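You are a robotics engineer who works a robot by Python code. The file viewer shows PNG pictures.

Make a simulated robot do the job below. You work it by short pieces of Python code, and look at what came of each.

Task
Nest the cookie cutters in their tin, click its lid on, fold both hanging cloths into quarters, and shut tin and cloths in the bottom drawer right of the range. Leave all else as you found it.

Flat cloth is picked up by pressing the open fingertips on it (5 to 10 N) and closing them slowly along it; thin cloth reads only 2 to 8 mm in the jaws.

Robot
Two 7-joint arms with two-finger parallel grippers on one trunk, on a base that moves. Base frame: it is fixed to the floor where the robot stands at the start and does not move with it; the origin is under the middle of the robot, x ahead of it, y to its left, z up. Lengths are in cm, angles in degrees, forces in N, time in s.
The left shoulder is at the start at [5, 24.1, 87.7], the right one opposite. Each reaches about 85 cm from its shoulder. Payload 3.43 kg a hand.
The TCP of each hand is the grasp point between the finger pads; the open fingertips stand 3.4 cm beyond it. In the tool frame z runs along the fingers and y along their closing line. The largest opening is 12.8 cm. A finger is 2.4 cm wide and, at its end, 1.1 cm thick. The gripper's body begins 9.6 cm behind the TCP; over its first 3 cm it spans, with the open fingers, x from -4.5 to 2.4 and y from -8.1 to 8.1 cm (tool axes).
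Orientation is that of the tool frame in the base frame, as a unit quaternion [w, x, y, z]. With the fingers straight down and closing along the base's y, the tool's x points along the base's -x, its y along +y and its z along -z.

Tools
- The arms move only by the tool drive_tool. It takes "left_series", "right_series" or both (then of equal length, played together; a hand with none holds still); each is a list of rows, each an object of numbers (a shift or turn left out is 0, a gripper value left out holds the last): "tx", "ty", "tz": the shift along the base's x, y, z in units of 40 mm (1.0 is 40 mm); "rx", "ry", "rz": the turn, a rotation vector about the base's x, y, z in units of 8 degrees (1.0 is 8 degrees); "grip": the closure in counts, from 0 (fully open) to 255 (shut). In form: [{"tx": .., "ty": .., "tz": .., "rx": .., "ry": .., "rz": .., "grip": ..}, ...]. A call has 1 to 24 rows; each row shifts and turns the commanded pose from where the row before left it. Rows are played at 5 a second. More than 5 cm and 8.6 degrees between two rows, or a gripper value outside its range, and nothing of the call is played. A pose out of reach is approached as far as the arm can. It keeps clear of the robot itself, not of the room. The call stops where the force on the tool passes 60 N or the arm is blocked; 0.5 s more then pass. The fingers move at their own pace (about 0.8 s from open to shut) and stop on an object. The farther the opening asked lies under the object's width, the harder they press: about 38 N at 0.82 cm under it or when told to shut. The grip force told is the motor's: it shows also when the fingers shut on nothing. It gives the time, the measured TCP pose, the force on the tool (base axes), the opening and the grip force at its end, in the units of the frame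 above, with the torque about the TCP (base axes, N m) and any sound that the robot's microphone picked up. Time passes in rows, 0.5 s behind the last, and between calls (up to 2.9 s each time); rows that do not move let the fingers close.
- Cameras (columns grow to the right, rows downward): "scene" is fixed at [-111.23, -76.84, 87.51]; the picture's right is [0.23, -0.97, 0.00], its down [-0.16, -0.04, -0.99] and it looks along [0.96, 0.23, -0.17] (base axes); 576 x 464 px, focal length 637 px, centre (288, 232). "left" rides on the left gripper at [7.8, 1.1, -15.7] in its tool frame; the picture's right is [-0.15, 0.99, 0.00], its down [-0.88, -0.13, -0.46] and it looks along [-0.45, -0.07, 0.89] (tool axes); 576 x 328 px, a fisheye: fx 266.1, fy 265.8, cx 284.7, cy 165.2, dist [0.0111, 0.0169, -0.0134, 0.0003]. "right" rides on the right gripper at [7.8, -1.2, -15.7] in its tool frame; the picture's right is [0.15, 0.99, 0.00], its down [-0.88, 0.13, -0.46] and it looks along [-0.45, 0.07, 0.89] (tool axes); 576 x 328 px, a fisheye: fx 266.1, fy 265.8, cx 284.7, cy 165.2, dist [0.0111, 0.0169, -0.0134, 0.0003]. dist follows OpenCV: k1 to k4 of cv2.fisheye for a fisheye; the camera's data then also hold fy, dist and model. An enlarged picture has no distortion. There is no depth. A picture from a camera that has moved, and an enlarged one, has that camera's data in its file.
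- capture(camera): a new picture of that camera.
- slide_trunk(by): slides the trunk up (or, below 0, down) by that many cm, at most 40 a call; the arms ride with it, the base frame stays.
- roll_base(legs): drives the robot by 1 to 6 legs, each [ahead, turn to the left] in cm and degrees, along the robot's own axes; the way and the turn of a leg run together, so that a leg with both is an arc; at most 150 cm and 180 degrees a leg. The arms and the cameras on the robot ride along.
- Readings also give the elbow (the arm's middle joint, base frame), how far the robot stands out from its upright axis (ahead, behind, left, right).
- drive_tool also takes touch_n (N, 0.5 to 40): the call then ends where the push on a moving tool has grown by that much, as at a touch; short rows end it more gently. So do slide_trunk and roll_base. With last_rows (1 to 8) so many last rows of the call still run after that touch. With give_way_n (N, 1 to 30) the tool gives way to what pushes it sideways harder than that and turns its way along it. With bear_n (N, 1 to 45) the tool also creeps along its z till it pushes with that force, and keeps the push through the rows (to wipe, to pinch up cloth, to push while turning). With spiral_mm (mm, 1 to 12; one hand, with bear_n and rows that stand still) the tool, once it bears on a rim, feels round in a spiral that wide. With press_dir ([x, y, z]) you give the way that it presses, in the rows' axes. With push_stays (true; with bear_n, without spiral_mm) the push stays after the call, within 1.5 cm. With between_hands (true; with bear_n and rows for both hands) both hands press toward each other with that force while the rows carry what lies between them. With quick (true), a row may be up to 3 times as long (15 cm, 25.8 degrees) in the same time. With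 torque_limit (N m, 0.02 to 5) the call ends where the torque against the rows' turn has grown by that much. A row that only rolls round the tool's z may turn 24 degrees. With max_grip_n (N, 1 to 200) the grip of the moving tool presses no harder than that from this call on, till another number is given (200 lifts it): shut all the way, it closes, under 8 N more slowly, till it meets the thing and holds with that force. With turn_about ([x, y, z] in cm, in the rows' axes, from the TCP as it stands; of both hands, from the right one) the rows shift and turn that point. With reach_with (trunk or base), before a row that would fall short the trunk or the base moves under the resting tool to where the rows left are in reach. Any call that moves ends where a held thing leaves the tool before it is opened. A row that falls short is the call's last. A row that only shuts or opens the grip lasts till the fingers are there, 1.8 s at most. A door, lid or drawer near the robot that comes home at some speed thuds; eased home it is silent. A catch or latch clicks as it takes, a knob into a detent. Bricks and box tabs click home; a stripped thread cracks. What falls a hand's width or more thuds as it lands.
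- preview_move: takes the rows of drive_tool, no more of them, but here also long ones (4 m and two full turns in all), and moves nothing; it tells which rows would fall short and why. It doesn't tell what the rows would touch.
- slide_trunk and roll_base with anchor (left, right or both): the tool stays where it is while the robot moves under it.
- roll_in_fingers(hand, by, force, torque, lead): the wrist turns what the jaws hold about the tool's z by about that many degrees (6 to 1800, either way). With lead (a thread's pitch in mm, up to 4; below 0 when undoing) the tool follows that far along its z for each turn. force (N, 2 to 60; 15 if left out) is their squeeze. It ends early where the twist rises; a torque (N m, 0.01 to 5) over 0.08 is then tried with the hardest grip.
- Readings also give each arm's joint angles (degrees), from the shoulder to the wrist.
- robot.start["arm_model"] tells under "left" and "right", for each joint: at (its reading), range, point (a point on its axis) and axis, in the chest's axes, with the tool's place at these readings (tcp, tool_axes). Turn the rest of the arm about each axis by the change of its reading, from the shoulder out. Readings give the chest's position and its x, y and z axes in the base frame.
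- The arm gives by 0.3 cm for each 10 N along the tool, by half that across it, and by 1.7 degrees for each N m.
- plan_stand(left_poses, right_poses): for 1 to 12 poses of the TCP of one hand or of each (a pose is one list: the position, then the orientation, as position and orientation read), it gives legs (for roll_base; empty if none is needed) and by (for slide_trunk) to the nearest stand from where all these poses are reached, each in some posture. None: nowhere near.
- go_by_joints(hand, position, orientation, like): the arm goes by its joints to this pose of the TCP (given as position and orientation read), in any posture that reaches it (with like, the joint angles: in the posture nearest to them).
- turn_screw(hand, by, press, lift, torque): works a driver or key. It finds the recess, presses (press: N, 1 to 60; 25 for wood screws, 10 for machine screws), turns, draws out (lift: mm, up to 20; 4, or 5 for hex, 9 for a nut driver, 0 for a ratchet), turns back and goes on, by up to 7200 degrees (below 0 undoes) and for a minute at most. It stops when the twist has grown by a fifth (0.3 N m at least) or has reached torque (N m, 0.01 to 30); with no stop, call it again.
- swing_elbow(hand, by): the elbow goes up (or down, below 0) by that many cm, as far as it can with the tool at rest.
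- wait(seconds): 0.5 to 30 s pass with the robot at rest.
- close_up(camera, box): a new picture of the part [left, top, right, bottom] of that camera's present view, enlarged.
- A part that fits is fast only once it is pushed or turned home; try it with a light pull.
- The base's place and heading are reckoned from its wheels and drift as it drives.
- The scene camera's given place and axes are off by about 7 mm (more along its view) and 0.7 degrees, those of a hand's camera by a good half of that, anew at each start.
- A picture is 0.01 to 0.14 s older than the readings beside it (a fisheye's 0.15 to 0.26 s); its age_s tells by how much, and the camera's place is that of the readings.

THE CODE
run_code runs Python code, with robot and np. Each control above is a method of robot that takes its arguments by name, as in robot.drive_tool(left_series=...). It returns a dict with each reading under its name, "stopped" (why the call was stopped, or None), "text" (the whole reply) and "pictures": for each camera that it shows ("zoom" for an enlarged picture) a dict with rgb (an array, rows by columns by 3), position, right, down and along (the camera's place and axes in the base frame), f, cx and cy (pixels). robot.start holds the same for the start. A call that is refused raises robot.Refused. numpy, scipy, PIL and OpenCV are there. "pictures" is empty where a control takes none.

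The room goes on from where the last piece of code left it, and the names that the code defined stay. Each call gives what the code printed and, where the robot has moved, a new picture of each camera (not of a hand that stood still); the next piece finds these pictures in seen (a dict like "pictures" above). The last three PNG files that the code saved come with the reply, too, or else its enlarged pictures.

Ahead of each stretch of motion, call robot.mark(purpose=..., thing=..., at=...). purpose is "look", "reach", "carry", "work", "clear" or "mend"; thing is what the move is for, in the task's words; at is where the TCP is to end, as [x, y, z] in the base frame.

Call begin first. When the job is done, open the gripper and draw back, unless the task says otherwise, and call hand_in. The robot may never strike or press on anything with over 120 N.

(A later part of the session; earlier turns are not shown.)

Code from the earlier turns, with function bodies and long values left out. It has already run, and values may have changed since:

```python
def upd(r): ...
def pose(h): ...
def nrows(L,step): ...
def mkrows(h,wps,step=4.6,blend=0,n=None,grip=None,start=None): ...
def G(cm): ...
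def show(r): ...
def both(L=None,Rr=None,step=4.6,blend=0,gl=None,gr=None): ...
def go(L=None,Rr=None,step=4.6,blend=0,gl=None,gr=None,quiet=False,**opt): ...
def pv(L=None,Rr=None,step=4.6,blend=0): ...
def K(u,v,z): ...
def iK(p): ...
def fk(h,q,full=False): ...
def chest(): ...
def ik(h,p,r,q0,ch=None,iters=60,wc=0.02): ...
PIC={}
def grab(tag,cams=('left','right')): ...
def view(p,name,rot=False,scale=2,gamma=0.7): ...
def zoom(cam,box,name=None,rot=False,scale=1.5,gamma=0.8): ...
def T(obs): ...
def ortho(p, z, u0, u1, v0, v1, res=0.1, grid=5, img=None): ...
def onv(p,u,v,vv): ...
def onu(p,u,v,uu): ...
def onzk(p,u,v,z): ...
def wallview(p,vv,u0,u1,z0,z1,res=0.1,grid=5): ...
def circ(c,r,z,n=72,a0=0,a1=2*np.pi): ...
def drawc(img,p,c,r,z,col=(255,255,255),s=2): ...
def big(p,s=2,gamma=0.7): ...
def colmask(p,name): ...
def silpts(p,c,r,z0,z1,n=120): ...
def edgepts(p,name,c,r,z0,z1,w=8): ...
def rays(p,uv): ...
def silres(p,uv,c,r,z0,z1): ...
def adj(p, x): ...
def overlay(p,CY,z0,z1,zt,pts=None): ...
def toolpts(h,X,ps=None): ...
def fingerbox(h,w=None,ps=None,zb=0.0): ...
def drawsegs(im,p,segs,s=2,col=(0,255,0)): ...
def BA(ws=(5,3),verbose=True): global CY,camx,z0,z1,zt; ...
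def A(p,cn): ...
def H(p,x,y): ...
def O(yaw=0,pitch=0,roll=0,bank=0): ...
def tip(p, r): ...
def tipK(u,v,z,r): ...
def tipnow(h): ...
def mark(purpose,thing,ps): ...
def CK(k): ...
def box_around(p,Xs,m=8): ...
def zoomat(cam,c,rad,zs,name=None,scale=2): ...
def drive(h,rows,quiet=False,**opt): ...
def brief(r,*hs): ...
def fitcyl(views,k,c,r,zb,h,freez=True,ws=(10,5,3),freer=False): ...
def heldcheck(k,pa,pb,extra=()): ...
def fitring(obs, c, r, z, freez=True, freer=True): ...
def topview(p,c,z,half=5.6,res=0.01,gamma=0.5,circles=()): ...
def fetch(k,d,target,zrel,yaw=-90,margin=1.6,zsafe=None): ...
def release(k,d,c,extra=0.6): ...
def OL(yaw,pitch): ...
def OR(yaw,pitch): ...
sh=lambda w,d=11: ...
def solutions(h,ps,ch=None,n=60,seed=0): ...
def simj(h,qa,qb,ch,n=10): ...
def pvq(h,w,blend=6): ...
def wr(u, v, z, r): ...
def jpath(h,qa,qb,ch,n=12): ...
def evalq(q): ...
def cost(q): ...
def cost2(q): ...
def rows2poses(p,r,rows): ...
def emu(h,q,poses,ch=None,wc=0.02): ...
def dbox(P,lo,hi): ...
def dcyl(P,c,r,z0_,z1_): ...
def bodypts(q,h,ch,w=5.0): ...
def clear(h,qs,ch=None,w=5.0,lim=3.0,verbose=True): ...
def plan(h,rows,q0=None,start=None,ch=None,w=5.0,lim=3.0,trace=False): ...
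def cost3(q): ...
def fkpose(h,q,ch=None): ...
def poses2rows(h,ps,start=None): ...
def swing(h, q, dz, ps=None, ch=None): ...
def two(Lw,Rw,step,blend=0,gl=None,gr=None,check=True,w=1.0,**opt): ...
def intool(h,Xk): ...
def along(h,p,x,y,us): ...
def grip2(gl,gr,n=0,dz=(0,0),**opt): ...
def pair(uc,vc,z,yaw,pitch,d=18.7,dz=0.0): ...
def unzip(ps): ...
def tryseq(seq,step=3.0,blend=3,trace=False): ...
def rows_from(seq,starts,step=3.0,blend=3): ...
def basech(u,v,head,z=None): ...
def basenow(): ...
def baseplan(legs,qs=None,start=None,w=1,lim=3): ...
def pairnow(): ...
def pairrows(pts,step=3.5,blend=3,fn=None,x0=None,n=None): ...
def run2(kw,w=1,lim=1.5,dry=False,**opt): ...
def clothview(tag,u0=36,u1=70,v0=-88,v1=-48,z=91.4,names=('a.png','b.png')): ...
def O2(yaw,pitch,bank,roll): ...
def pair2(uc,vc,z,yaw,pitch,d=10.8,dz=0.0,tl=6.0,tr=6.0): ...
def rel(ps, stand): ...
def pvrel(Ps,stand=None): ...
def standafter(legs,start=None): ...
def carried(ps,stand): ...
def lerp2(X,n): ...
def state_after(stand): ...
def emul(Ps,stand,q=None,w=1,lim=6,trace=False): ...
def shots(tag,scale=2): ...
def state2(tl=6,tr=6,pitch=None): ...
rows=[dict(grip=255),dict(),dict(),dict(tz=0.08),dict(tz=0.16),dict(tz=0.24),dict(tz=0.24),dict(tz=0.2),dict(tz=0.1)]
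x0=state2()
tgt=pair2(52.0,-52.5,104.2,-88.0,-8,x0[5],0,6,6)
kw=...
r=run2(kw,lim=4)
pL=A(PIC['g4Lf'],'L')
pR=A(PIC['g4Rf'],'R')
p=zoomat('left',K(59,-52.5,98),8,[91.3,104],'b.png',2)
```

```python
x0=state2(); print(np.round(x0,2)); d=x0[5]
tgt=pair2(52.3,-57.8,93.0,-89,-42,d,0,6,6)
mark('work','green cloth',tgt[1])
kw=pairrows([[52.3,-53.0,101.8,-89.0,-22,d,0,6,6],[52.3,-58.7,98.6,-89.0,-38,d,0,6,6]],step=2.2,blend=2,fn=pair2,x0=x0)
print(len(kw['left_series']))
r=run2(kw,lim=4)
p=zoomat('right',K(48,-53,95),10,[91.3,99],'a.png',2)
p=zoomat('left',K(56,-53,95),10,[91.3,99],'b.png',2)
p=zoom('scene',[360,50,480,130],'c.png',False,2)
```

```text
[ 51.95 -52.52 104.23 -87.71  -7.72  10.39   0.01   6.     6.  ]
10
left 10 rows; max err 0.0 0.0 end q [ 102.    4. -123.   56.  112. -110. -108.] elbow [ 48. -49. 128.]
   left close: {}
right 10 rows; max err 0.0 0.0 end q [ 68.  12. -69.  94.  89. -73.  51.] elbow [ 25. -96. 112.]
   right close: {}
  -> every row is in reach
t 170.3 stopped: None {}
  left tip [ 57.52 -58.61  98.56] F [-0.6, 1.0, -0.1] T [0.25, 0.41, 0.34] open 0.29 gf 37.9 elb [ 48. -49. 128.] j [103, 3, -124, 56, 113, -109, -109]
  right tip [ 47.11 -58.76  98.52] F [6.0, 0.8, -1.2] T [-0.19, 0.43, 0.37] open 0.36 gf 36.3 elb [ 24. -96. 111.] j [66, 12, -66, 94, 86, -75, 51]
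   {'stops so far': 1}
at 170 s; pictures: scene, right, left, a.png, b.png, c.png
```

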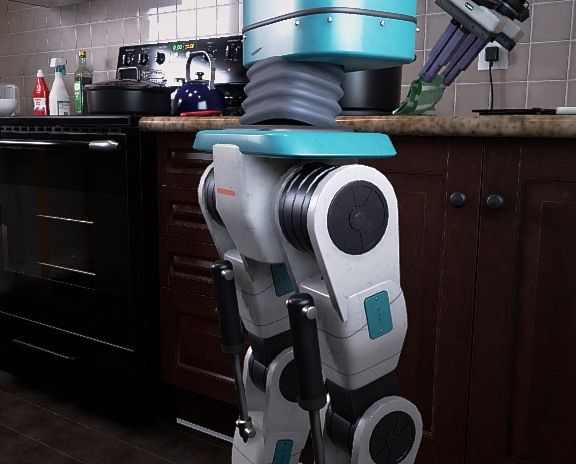

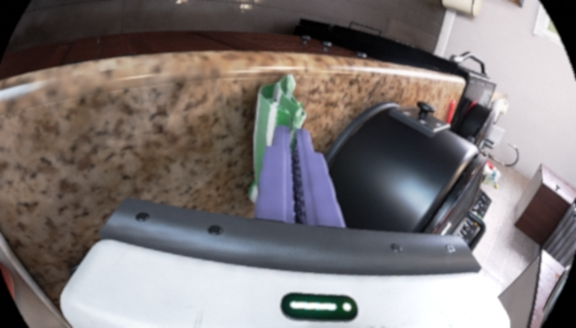

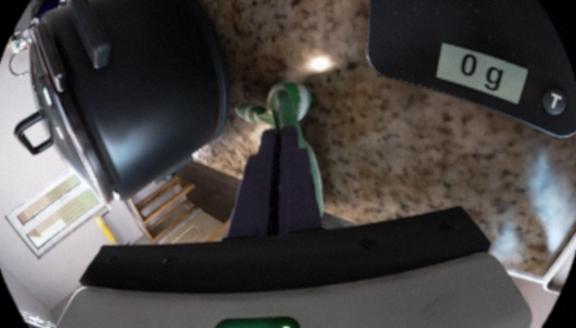

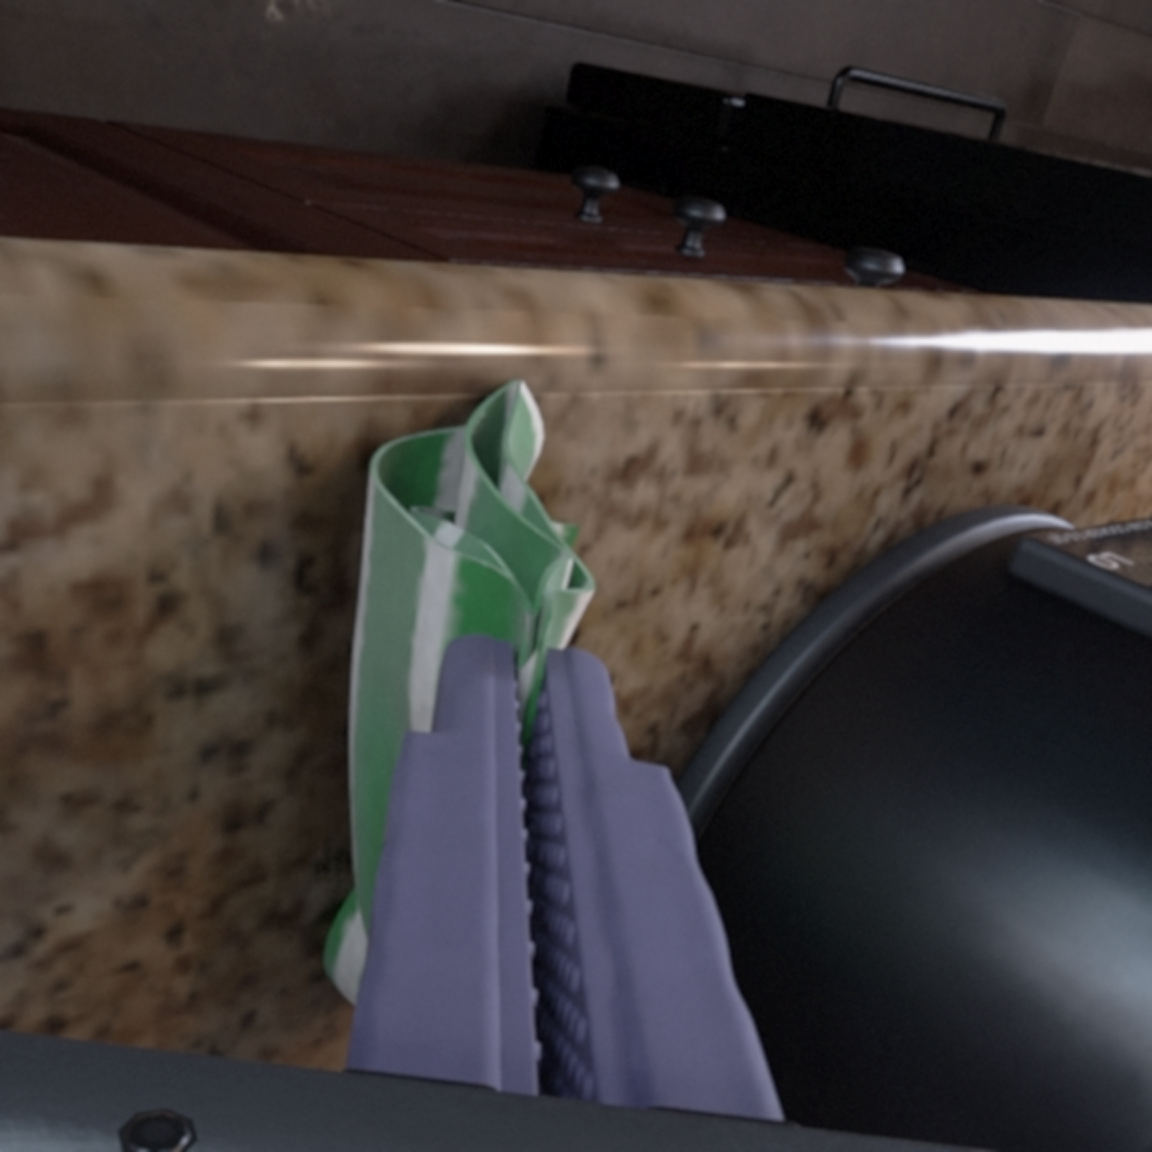

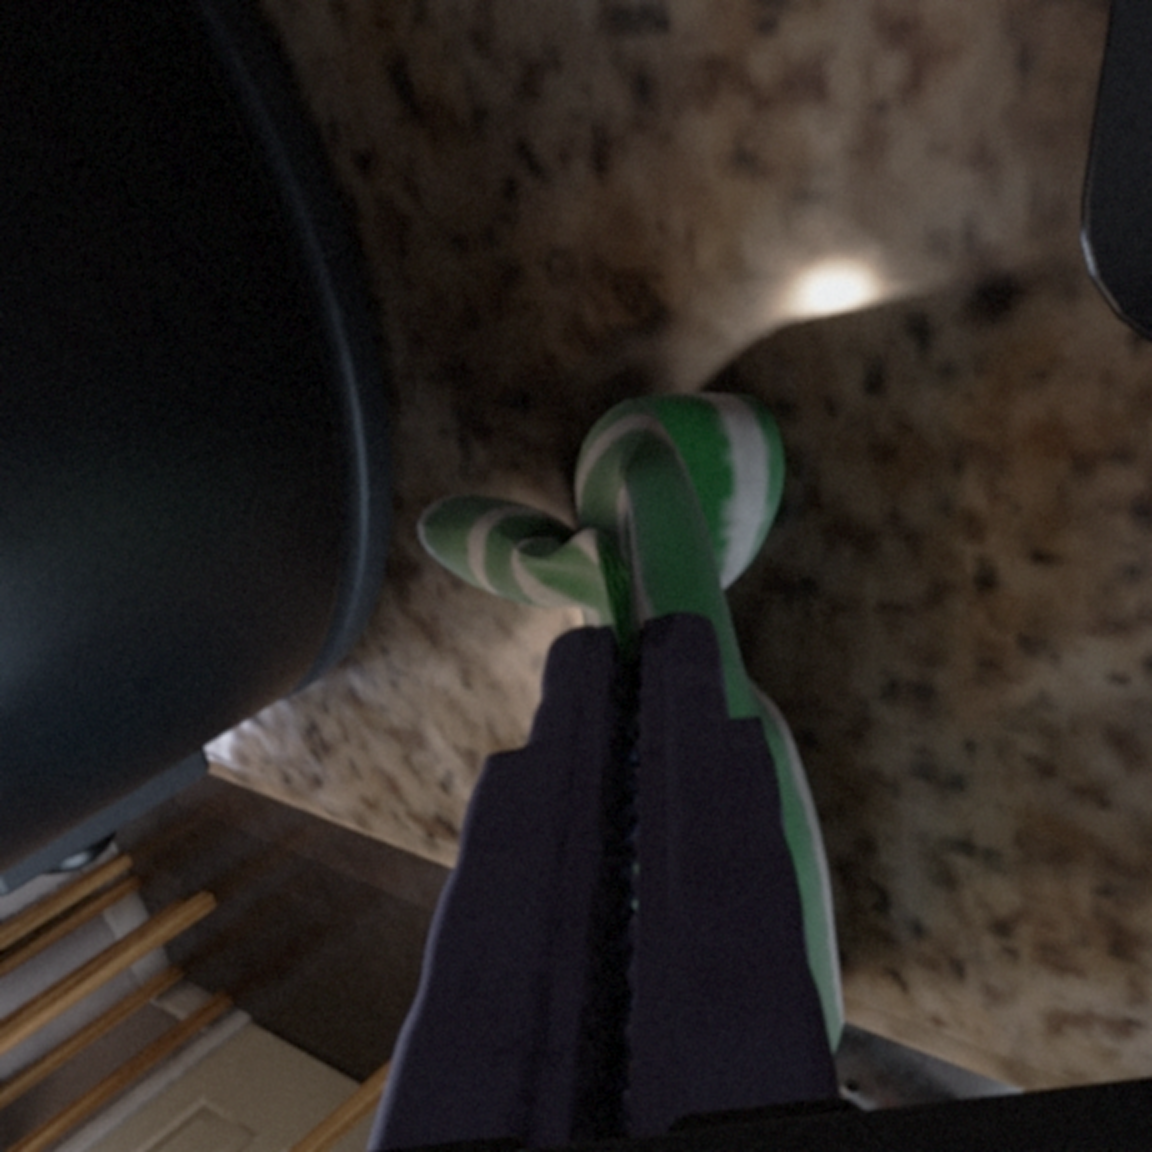

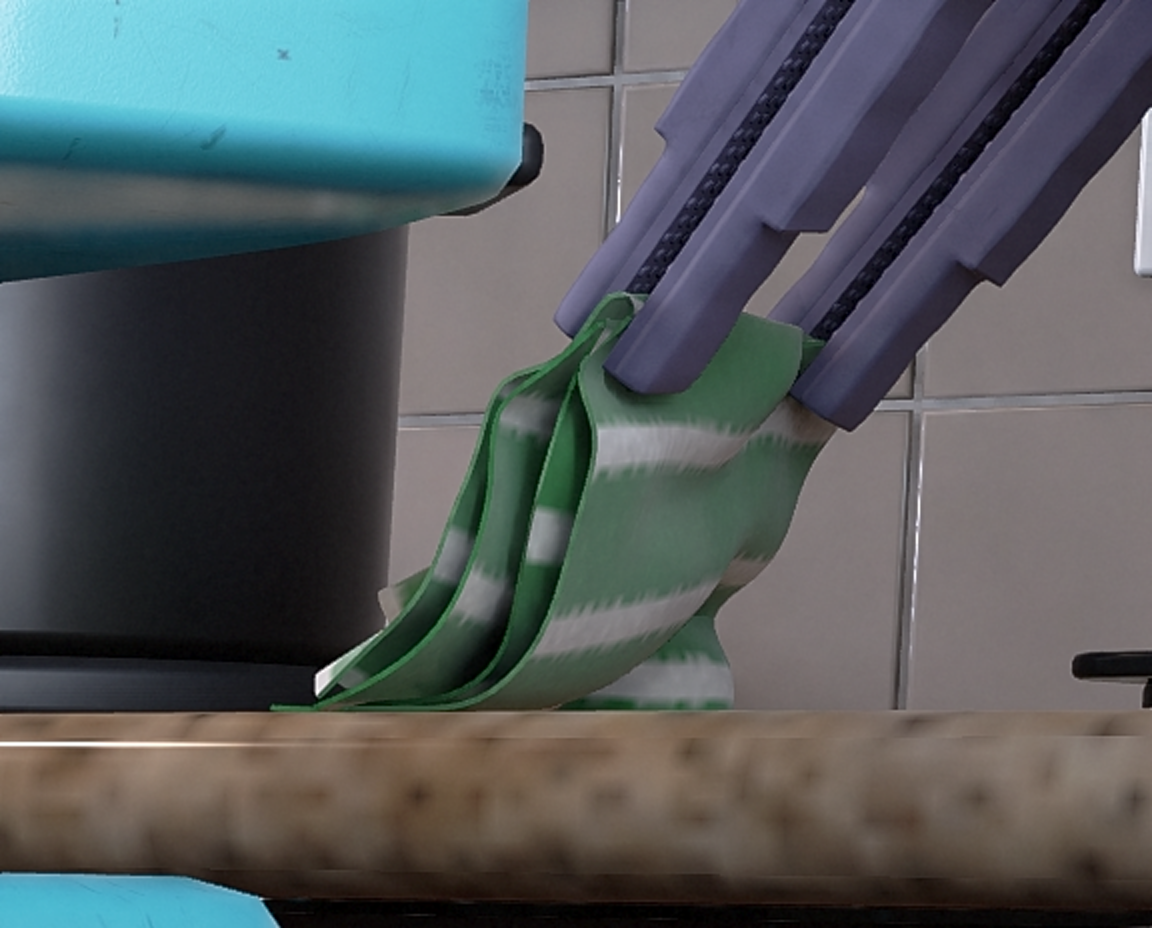

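```python
x0=state2(); print(np.round(x0,2))
kw=pairrows([[52.3,-62.5,97.4,-89.0,-40,d,0,6,6],[52.3,-64.5,94.2,-89.0,-42,d,0,6,6]],step=1.8,blend=2,fn=pair2,x0=x0)
print(len(kw['left_series']))
r=run2(kw,lim=4)
p=zoomat('right',K(48,-58,93),10,[91.3,96],'a.png',2)
p=zoomat('left',K(56,-58,93),10,[91.3,96],'b.png',2)
p=zoom('scene',[370,60,490,130],'c.png',False,2)
```

```text
[ 52.31 -58.69  98.54 -89.15 -38.12  10.41   0.05   6.     6.  ]
7
left 7 rows; max err 1.2 3.1 end q [  86.  -19. -128.   13.  106. -114. -125.] elbow [ 42. -59. 119.]
   left close: {('fingers', 'counter'): (1.5, 6), ('fingers', 'scale'): (2.0, 5)}
right 7 rows; max err 0.0 0.0 end q [ 59.  20. -64.  93.  91. -73.  38.] elbow [ 20. -99. 108.]
   right close: {('fingers', 'counter'): (1.8, 6)}
  -> left hand would fall short: row 6, 7 (row 6: joint 6 at its end (1 is at the shoulder); short by 0.7 cm and 0.0 degrees; no clear posture reaches the last pose from here; it does with the base 20.0 cm ahead and 0.0 to the left and the trunk moved by
at 170 s; pictures: scene, a.png, b.png, c.png
```

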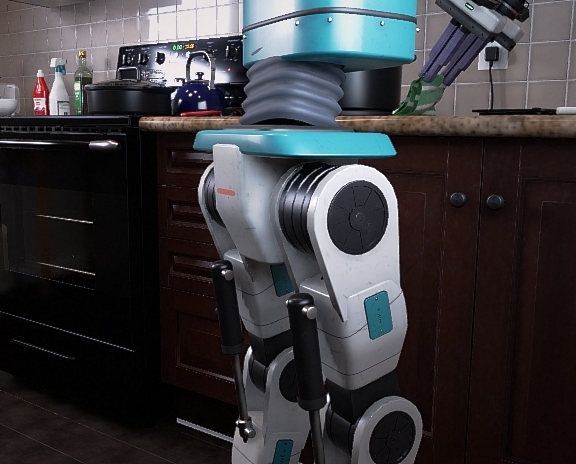

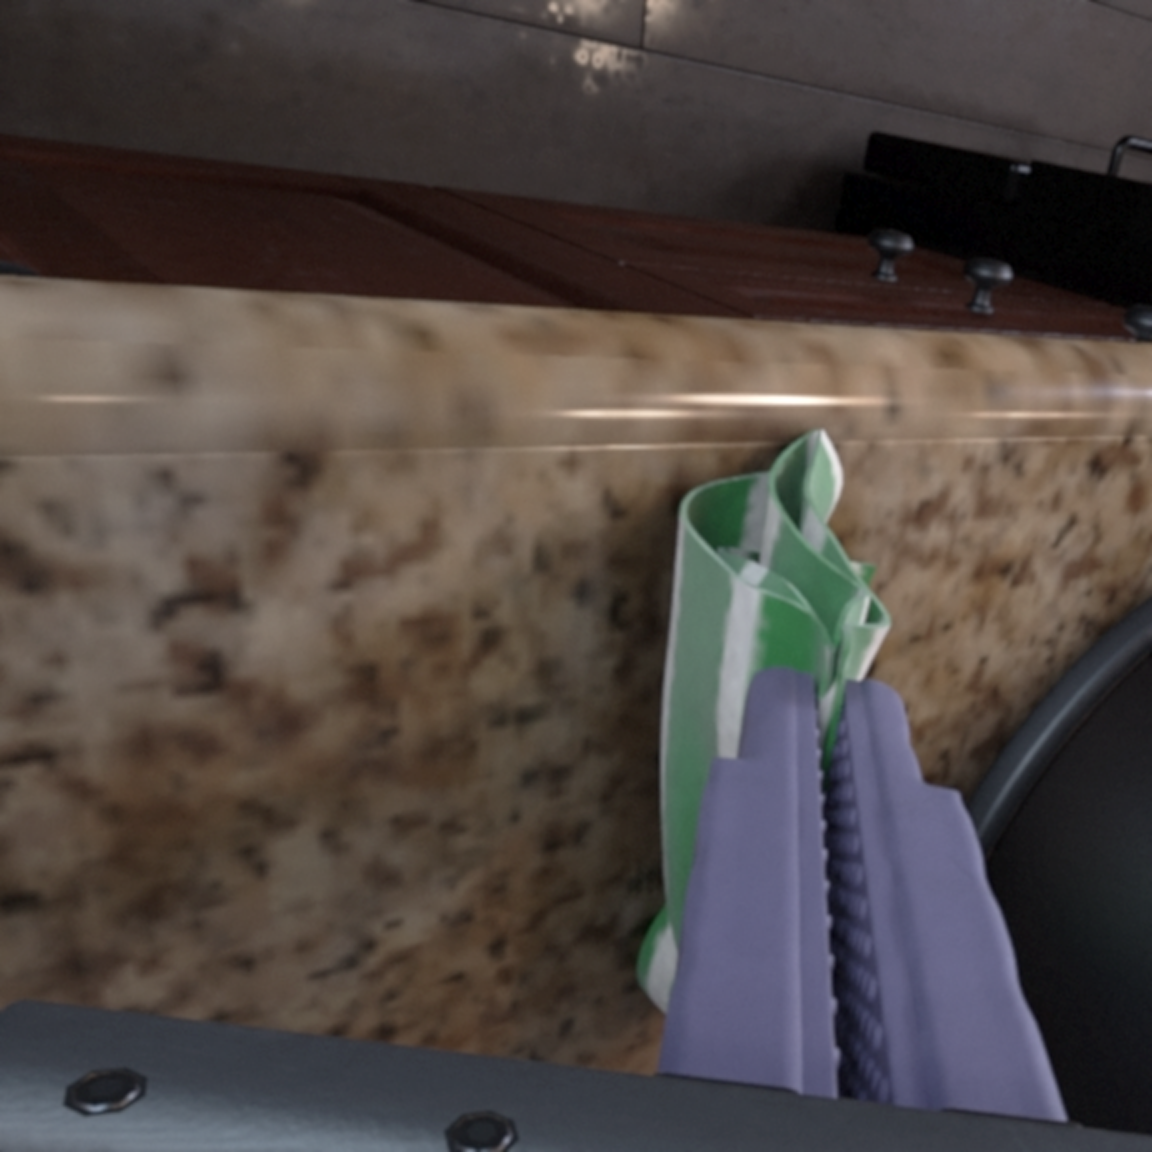

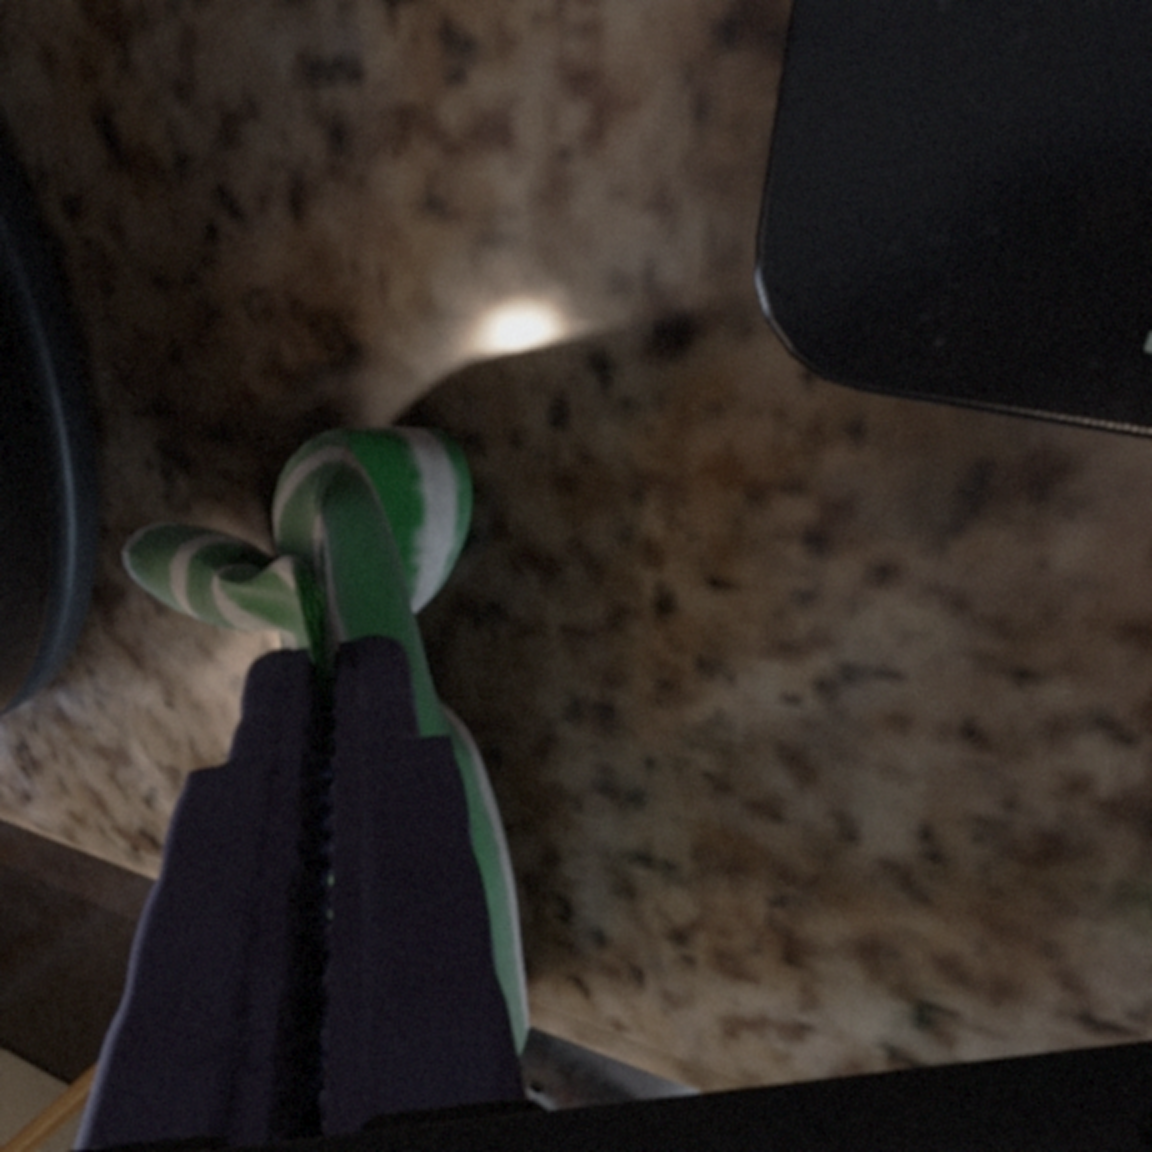

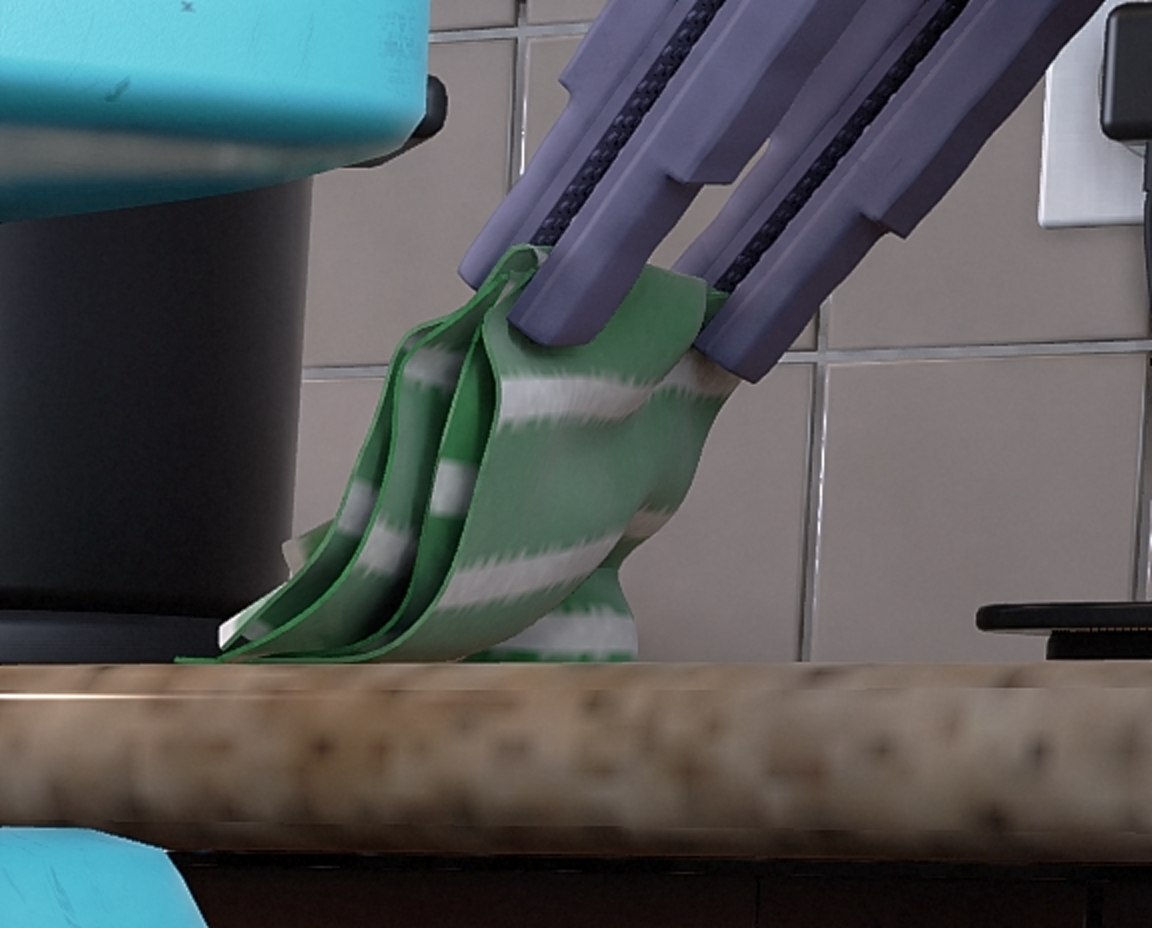

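```python
kw=pairrows([[52.2,-62.5,97.6,-89.0,-33,d,0,6,6],[52.2,-64.8,94.6,-89.0,-29,d,0,6,6]],step=1.8,blend=2,fn=pair2,x0=x0)
print(len(kw['left_series']))
r=run2(kw,lim=4)
if r:
    p=zoomat('right',K(48,-59,93),10,[91.3,96],'a.png',2)
    p=zoomat('left',K(56,-59,93),10,[91.3,96],'b.png',2)
    p=zoom('scene',[370,60,490,130],'c.png',False,2)
```

```text
6
left 6 rows; max err 0.0 0.0 end q [  97.   -2. -120.   47.  112. -103. -110.] elbow [ 48. -52. 125.]
   left close: {('fingers', 'counter'): (2.5, 5), ('fingers', 'scale'): (2.9, 5)}
right 6 rows; max err 0.0 0.0 end q [ 67.  16. -70.  95.  84. -79.  48.] elbow [ 23. -98. 112.]
   right close: {('fingers', 'counter'): (2.5, 5)}
  -> every row is in reach
t 172.0 stopped: None {}
  left tip [ 57.42 -64.78  94.63] F [-0.5, -0.2, -1.7] T [0.44, 0.53, 0.17] open 0.29 gf 38.2 elb [ 47. -52. 126.] j [98, -3, -122, 45, 114, -103, -111]
  right tip [ 47.02 -64.98  94.57] F [5.8, 1.1, -1.5] T [-0.06, 0.37, 0.21] open 0.36 gf 35.8 elb [ 23. -98. 112.] j [68, 16, -70, 95, 84, -78, 48]
   {'stops so far': 1}
at 172 s; pictures: scene, right, left, a.png, b.png, c.png
```

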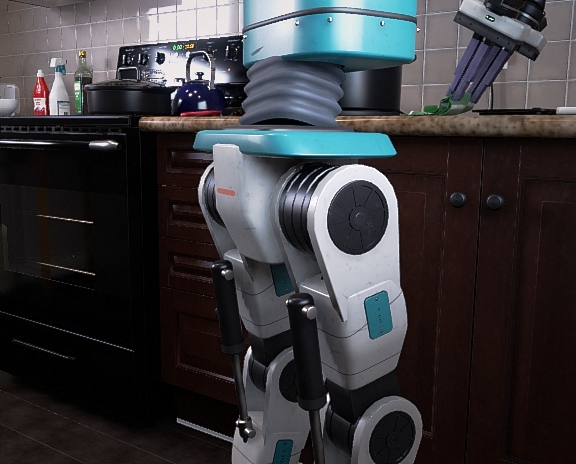

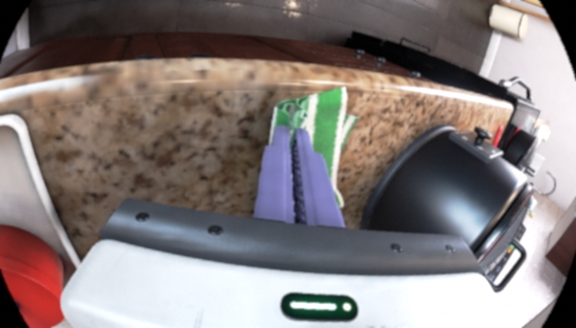

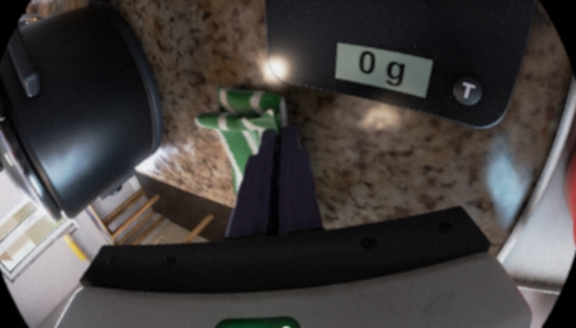

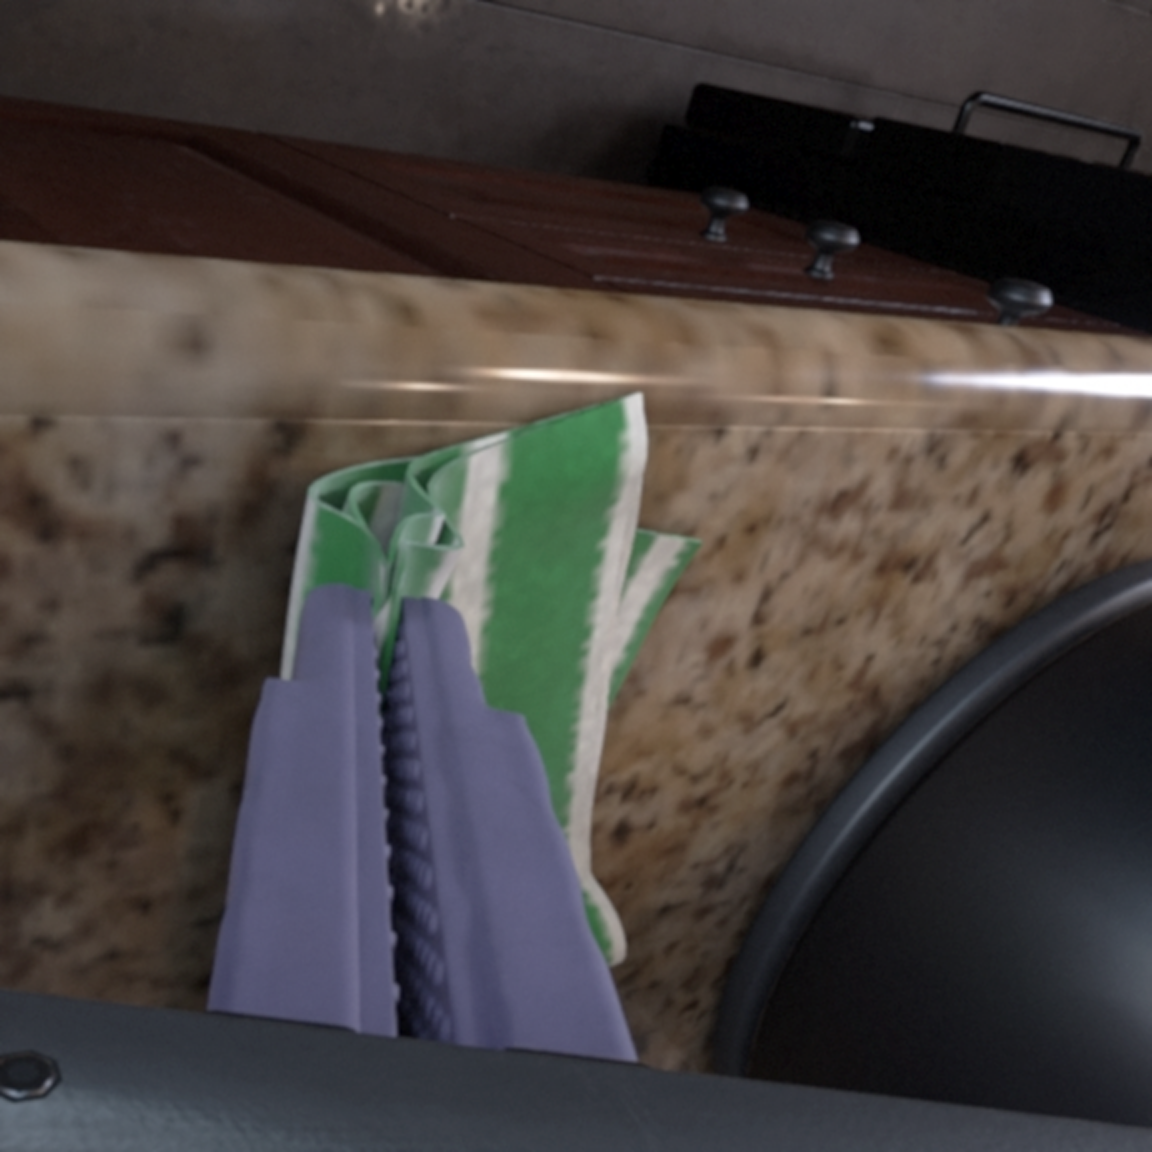

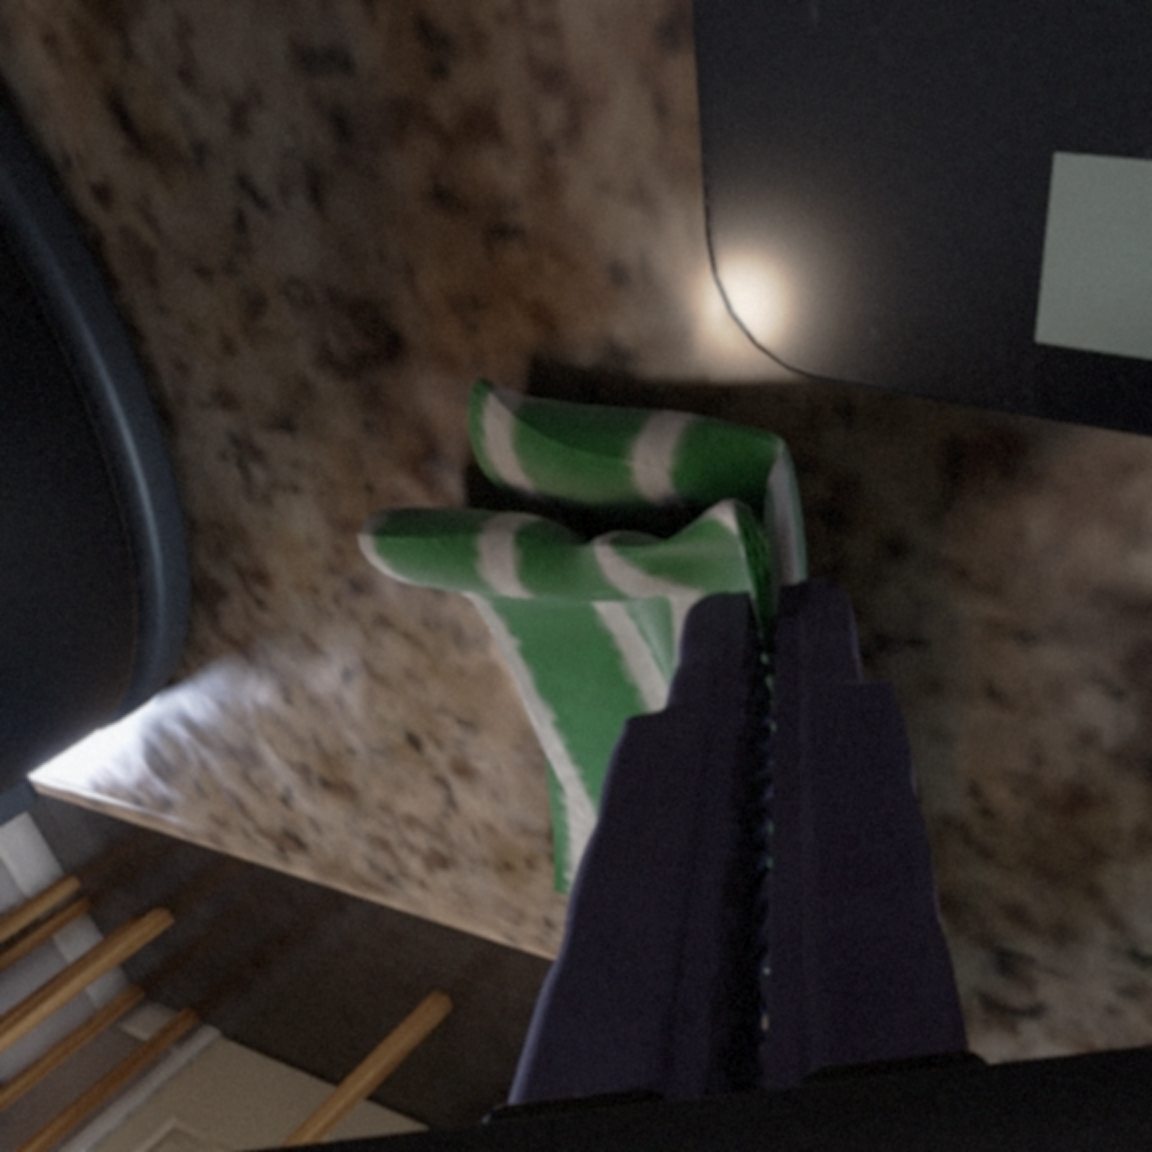

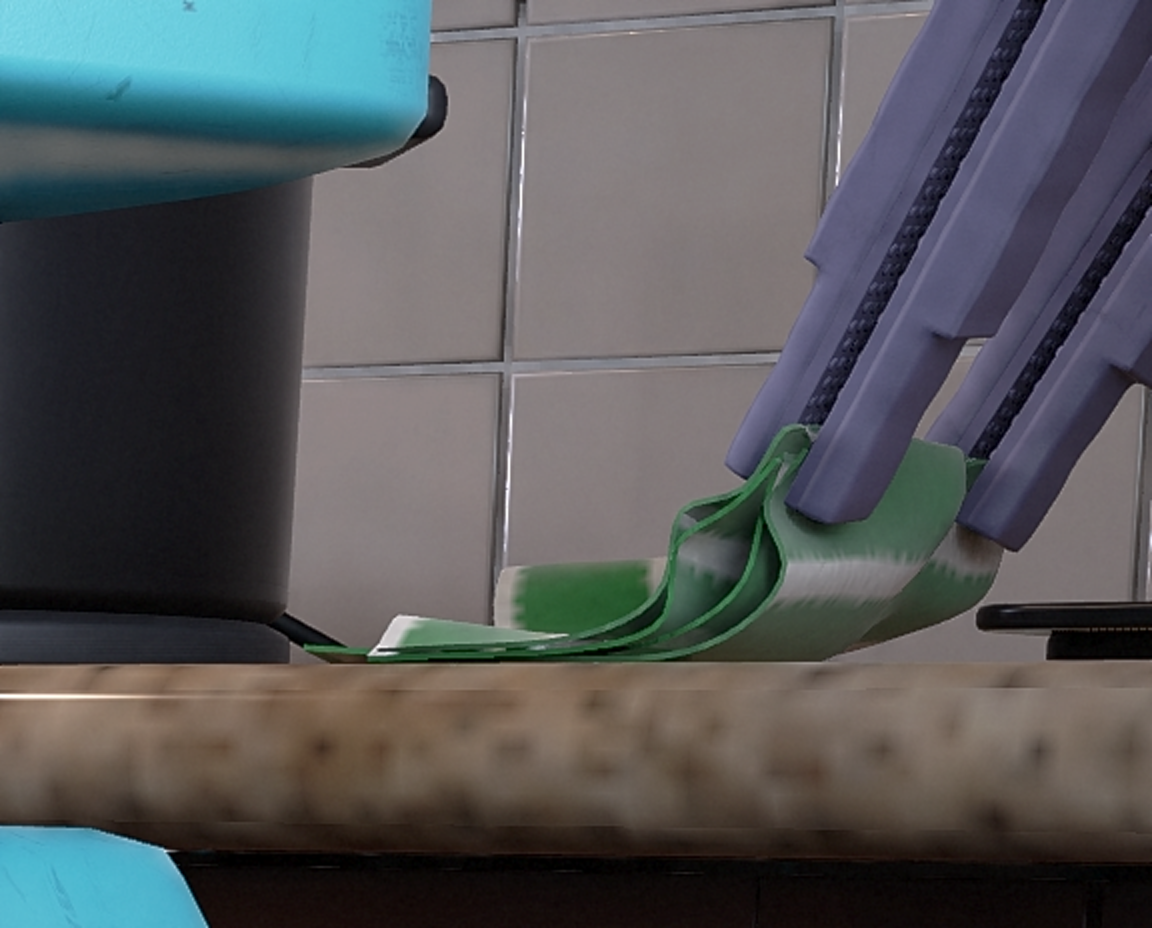

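```python
clothview('g5',36,70,-76,-40)
```

```text
at 172 s; pictures: a.png, b.png
```

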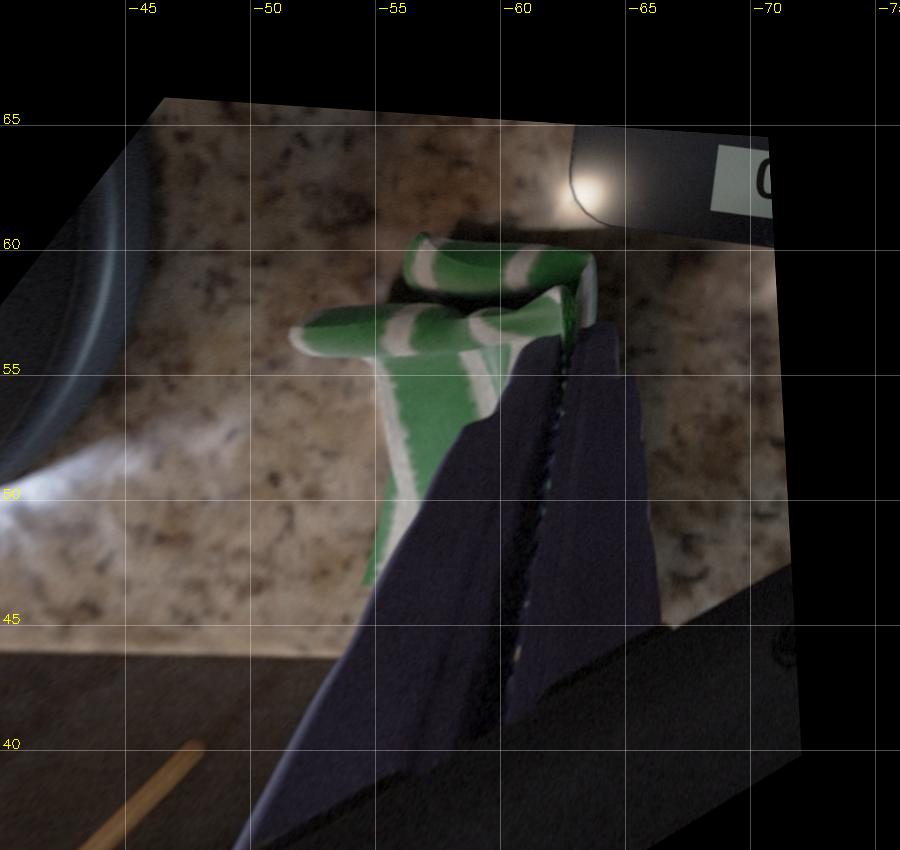

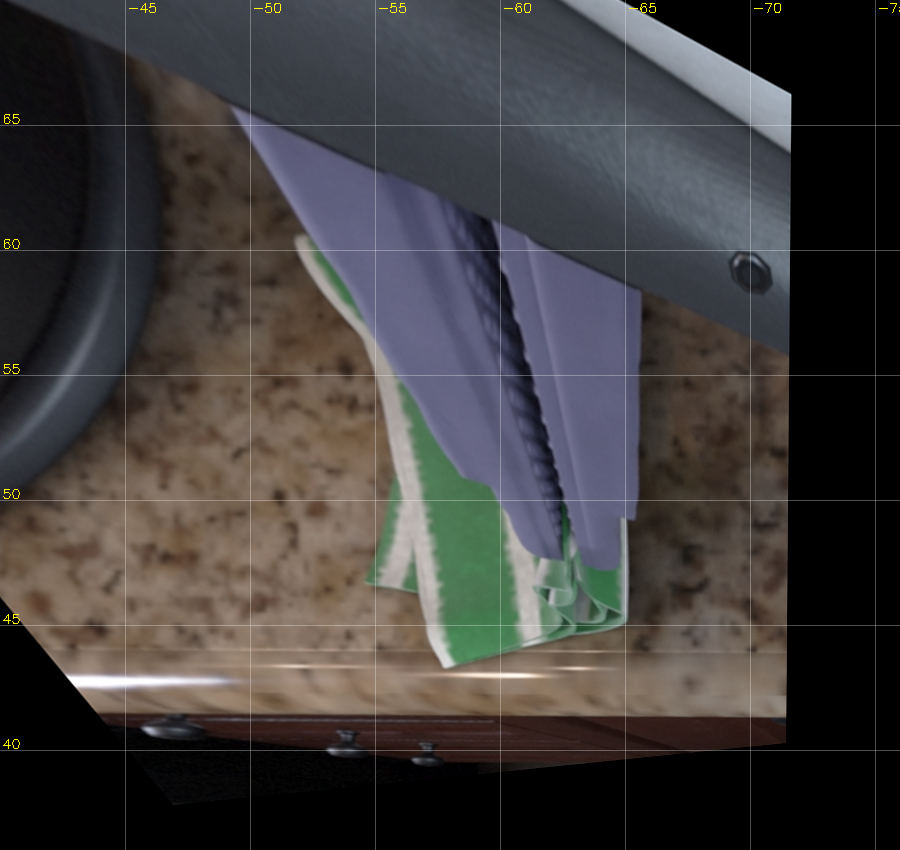

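```python
x0=state2(); print(np.round(x0,2))
kw=pairrows([[52.4,-65.6,93.0,-89.0,-29,d,0,6,6]],step=1.0,blend=0,fn=pair2,x0=x0)
r=run2(kw,lim=0.5)
if r:
    x0=state2()
    tgt=pair2(52.2,-66.0,99.5,-89,-12,d+0.6,0,6,6); mark('clear','green cloth',tgt[1])
    kw=pairrows([[52.4,-67.4,95.6,-89.0,-24,d,0,6,6],[52.2,-66.0,99.5,-89,-12,d+0.6,0,6,6]],step=2.0,blend=1.5,fn=pair2,x0=x0)
    for h in('left','right'): kw[h+'_series']=[dict(grip=G(3.2)),dict(tz=0.05),dict()]+kw[h+'_series']
    r=run2(kw,lim=0.5)
    clothview('g6',36,70,-76,-40)
    p=zoom('scene',[370,60,490,130],'c.png',False,2)
```

```text
[ 52.22 -64.88  94.6  -88.91 -29.12  10.41   0.06   6.     6.  ]
left 2 rows; max err 0.0 0.0 end q [  95.   -5. -122.   41.  113. -102. -112.] elbow [ 47. -53. 124.]
   left close: {}
right 2 rows; max err 0.0 0.0 end q [ 66.  17. -71.  94.  84. -77.  46.] elbow [ 23. -98. 111.]
   right close: {}
  -> every row is in reach
t 172.8 stopped: None {}
  left tip [ 57.56 -65.49  92.95] F [-0.2, -1.9, 0.3] T [0.44, 0.35, 0.14] open 0.29 gf 37.8 elb [ 47. -53. 124.] j [95, -4, -122, 42, 113, -102, -112]
  right tip [ 47.21 -65.62  93.07] F [3.8, 0.9, -1.2] T [-0.07, 0.16, 0.11] open 0.36 gf 35.4 elb [ 23. -98. 111.] j [66, 17, -71, 94, 84, -77, 46]
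   {'stops so far': 1}
left 10 rows; max err 0.0 0.0 end q [ 106.   14. -111.   66.  113.  -94. -106.] elbow [ 50. -44. 130.]
   left close: {}
right 10 rows; max err 0.0 0.0 end q [ 82.   9. -75.  94.  84. -91.  58.] elbow [ 27. -96. 119.]
   right close: {}
  -> every row is in reach
t 175.9 stopped: None {}
  left tip [ 57.81 -65.89  99.74] F [1.1, -0.4, -0.6] T [0.18, 0.27, 0.05] open 3.2 gf 0.0 elb [ 50. -44. 131.] j [107, 13, -115, 66, 116, -93, -107]
  right tip [ 46.66 -66.13  99.64] F [1.6, 0.8, -0.4] T [-0.16, 0.28, 0.09] open 3.17 gf 0.1 elb [ 27. -95. 118.] j [80, 8, -73, 94, 83, -93, 58]
   {'stops so far': 1}
at 176 s; pictures: scene, right, left, a.png, b.png, c.png
```

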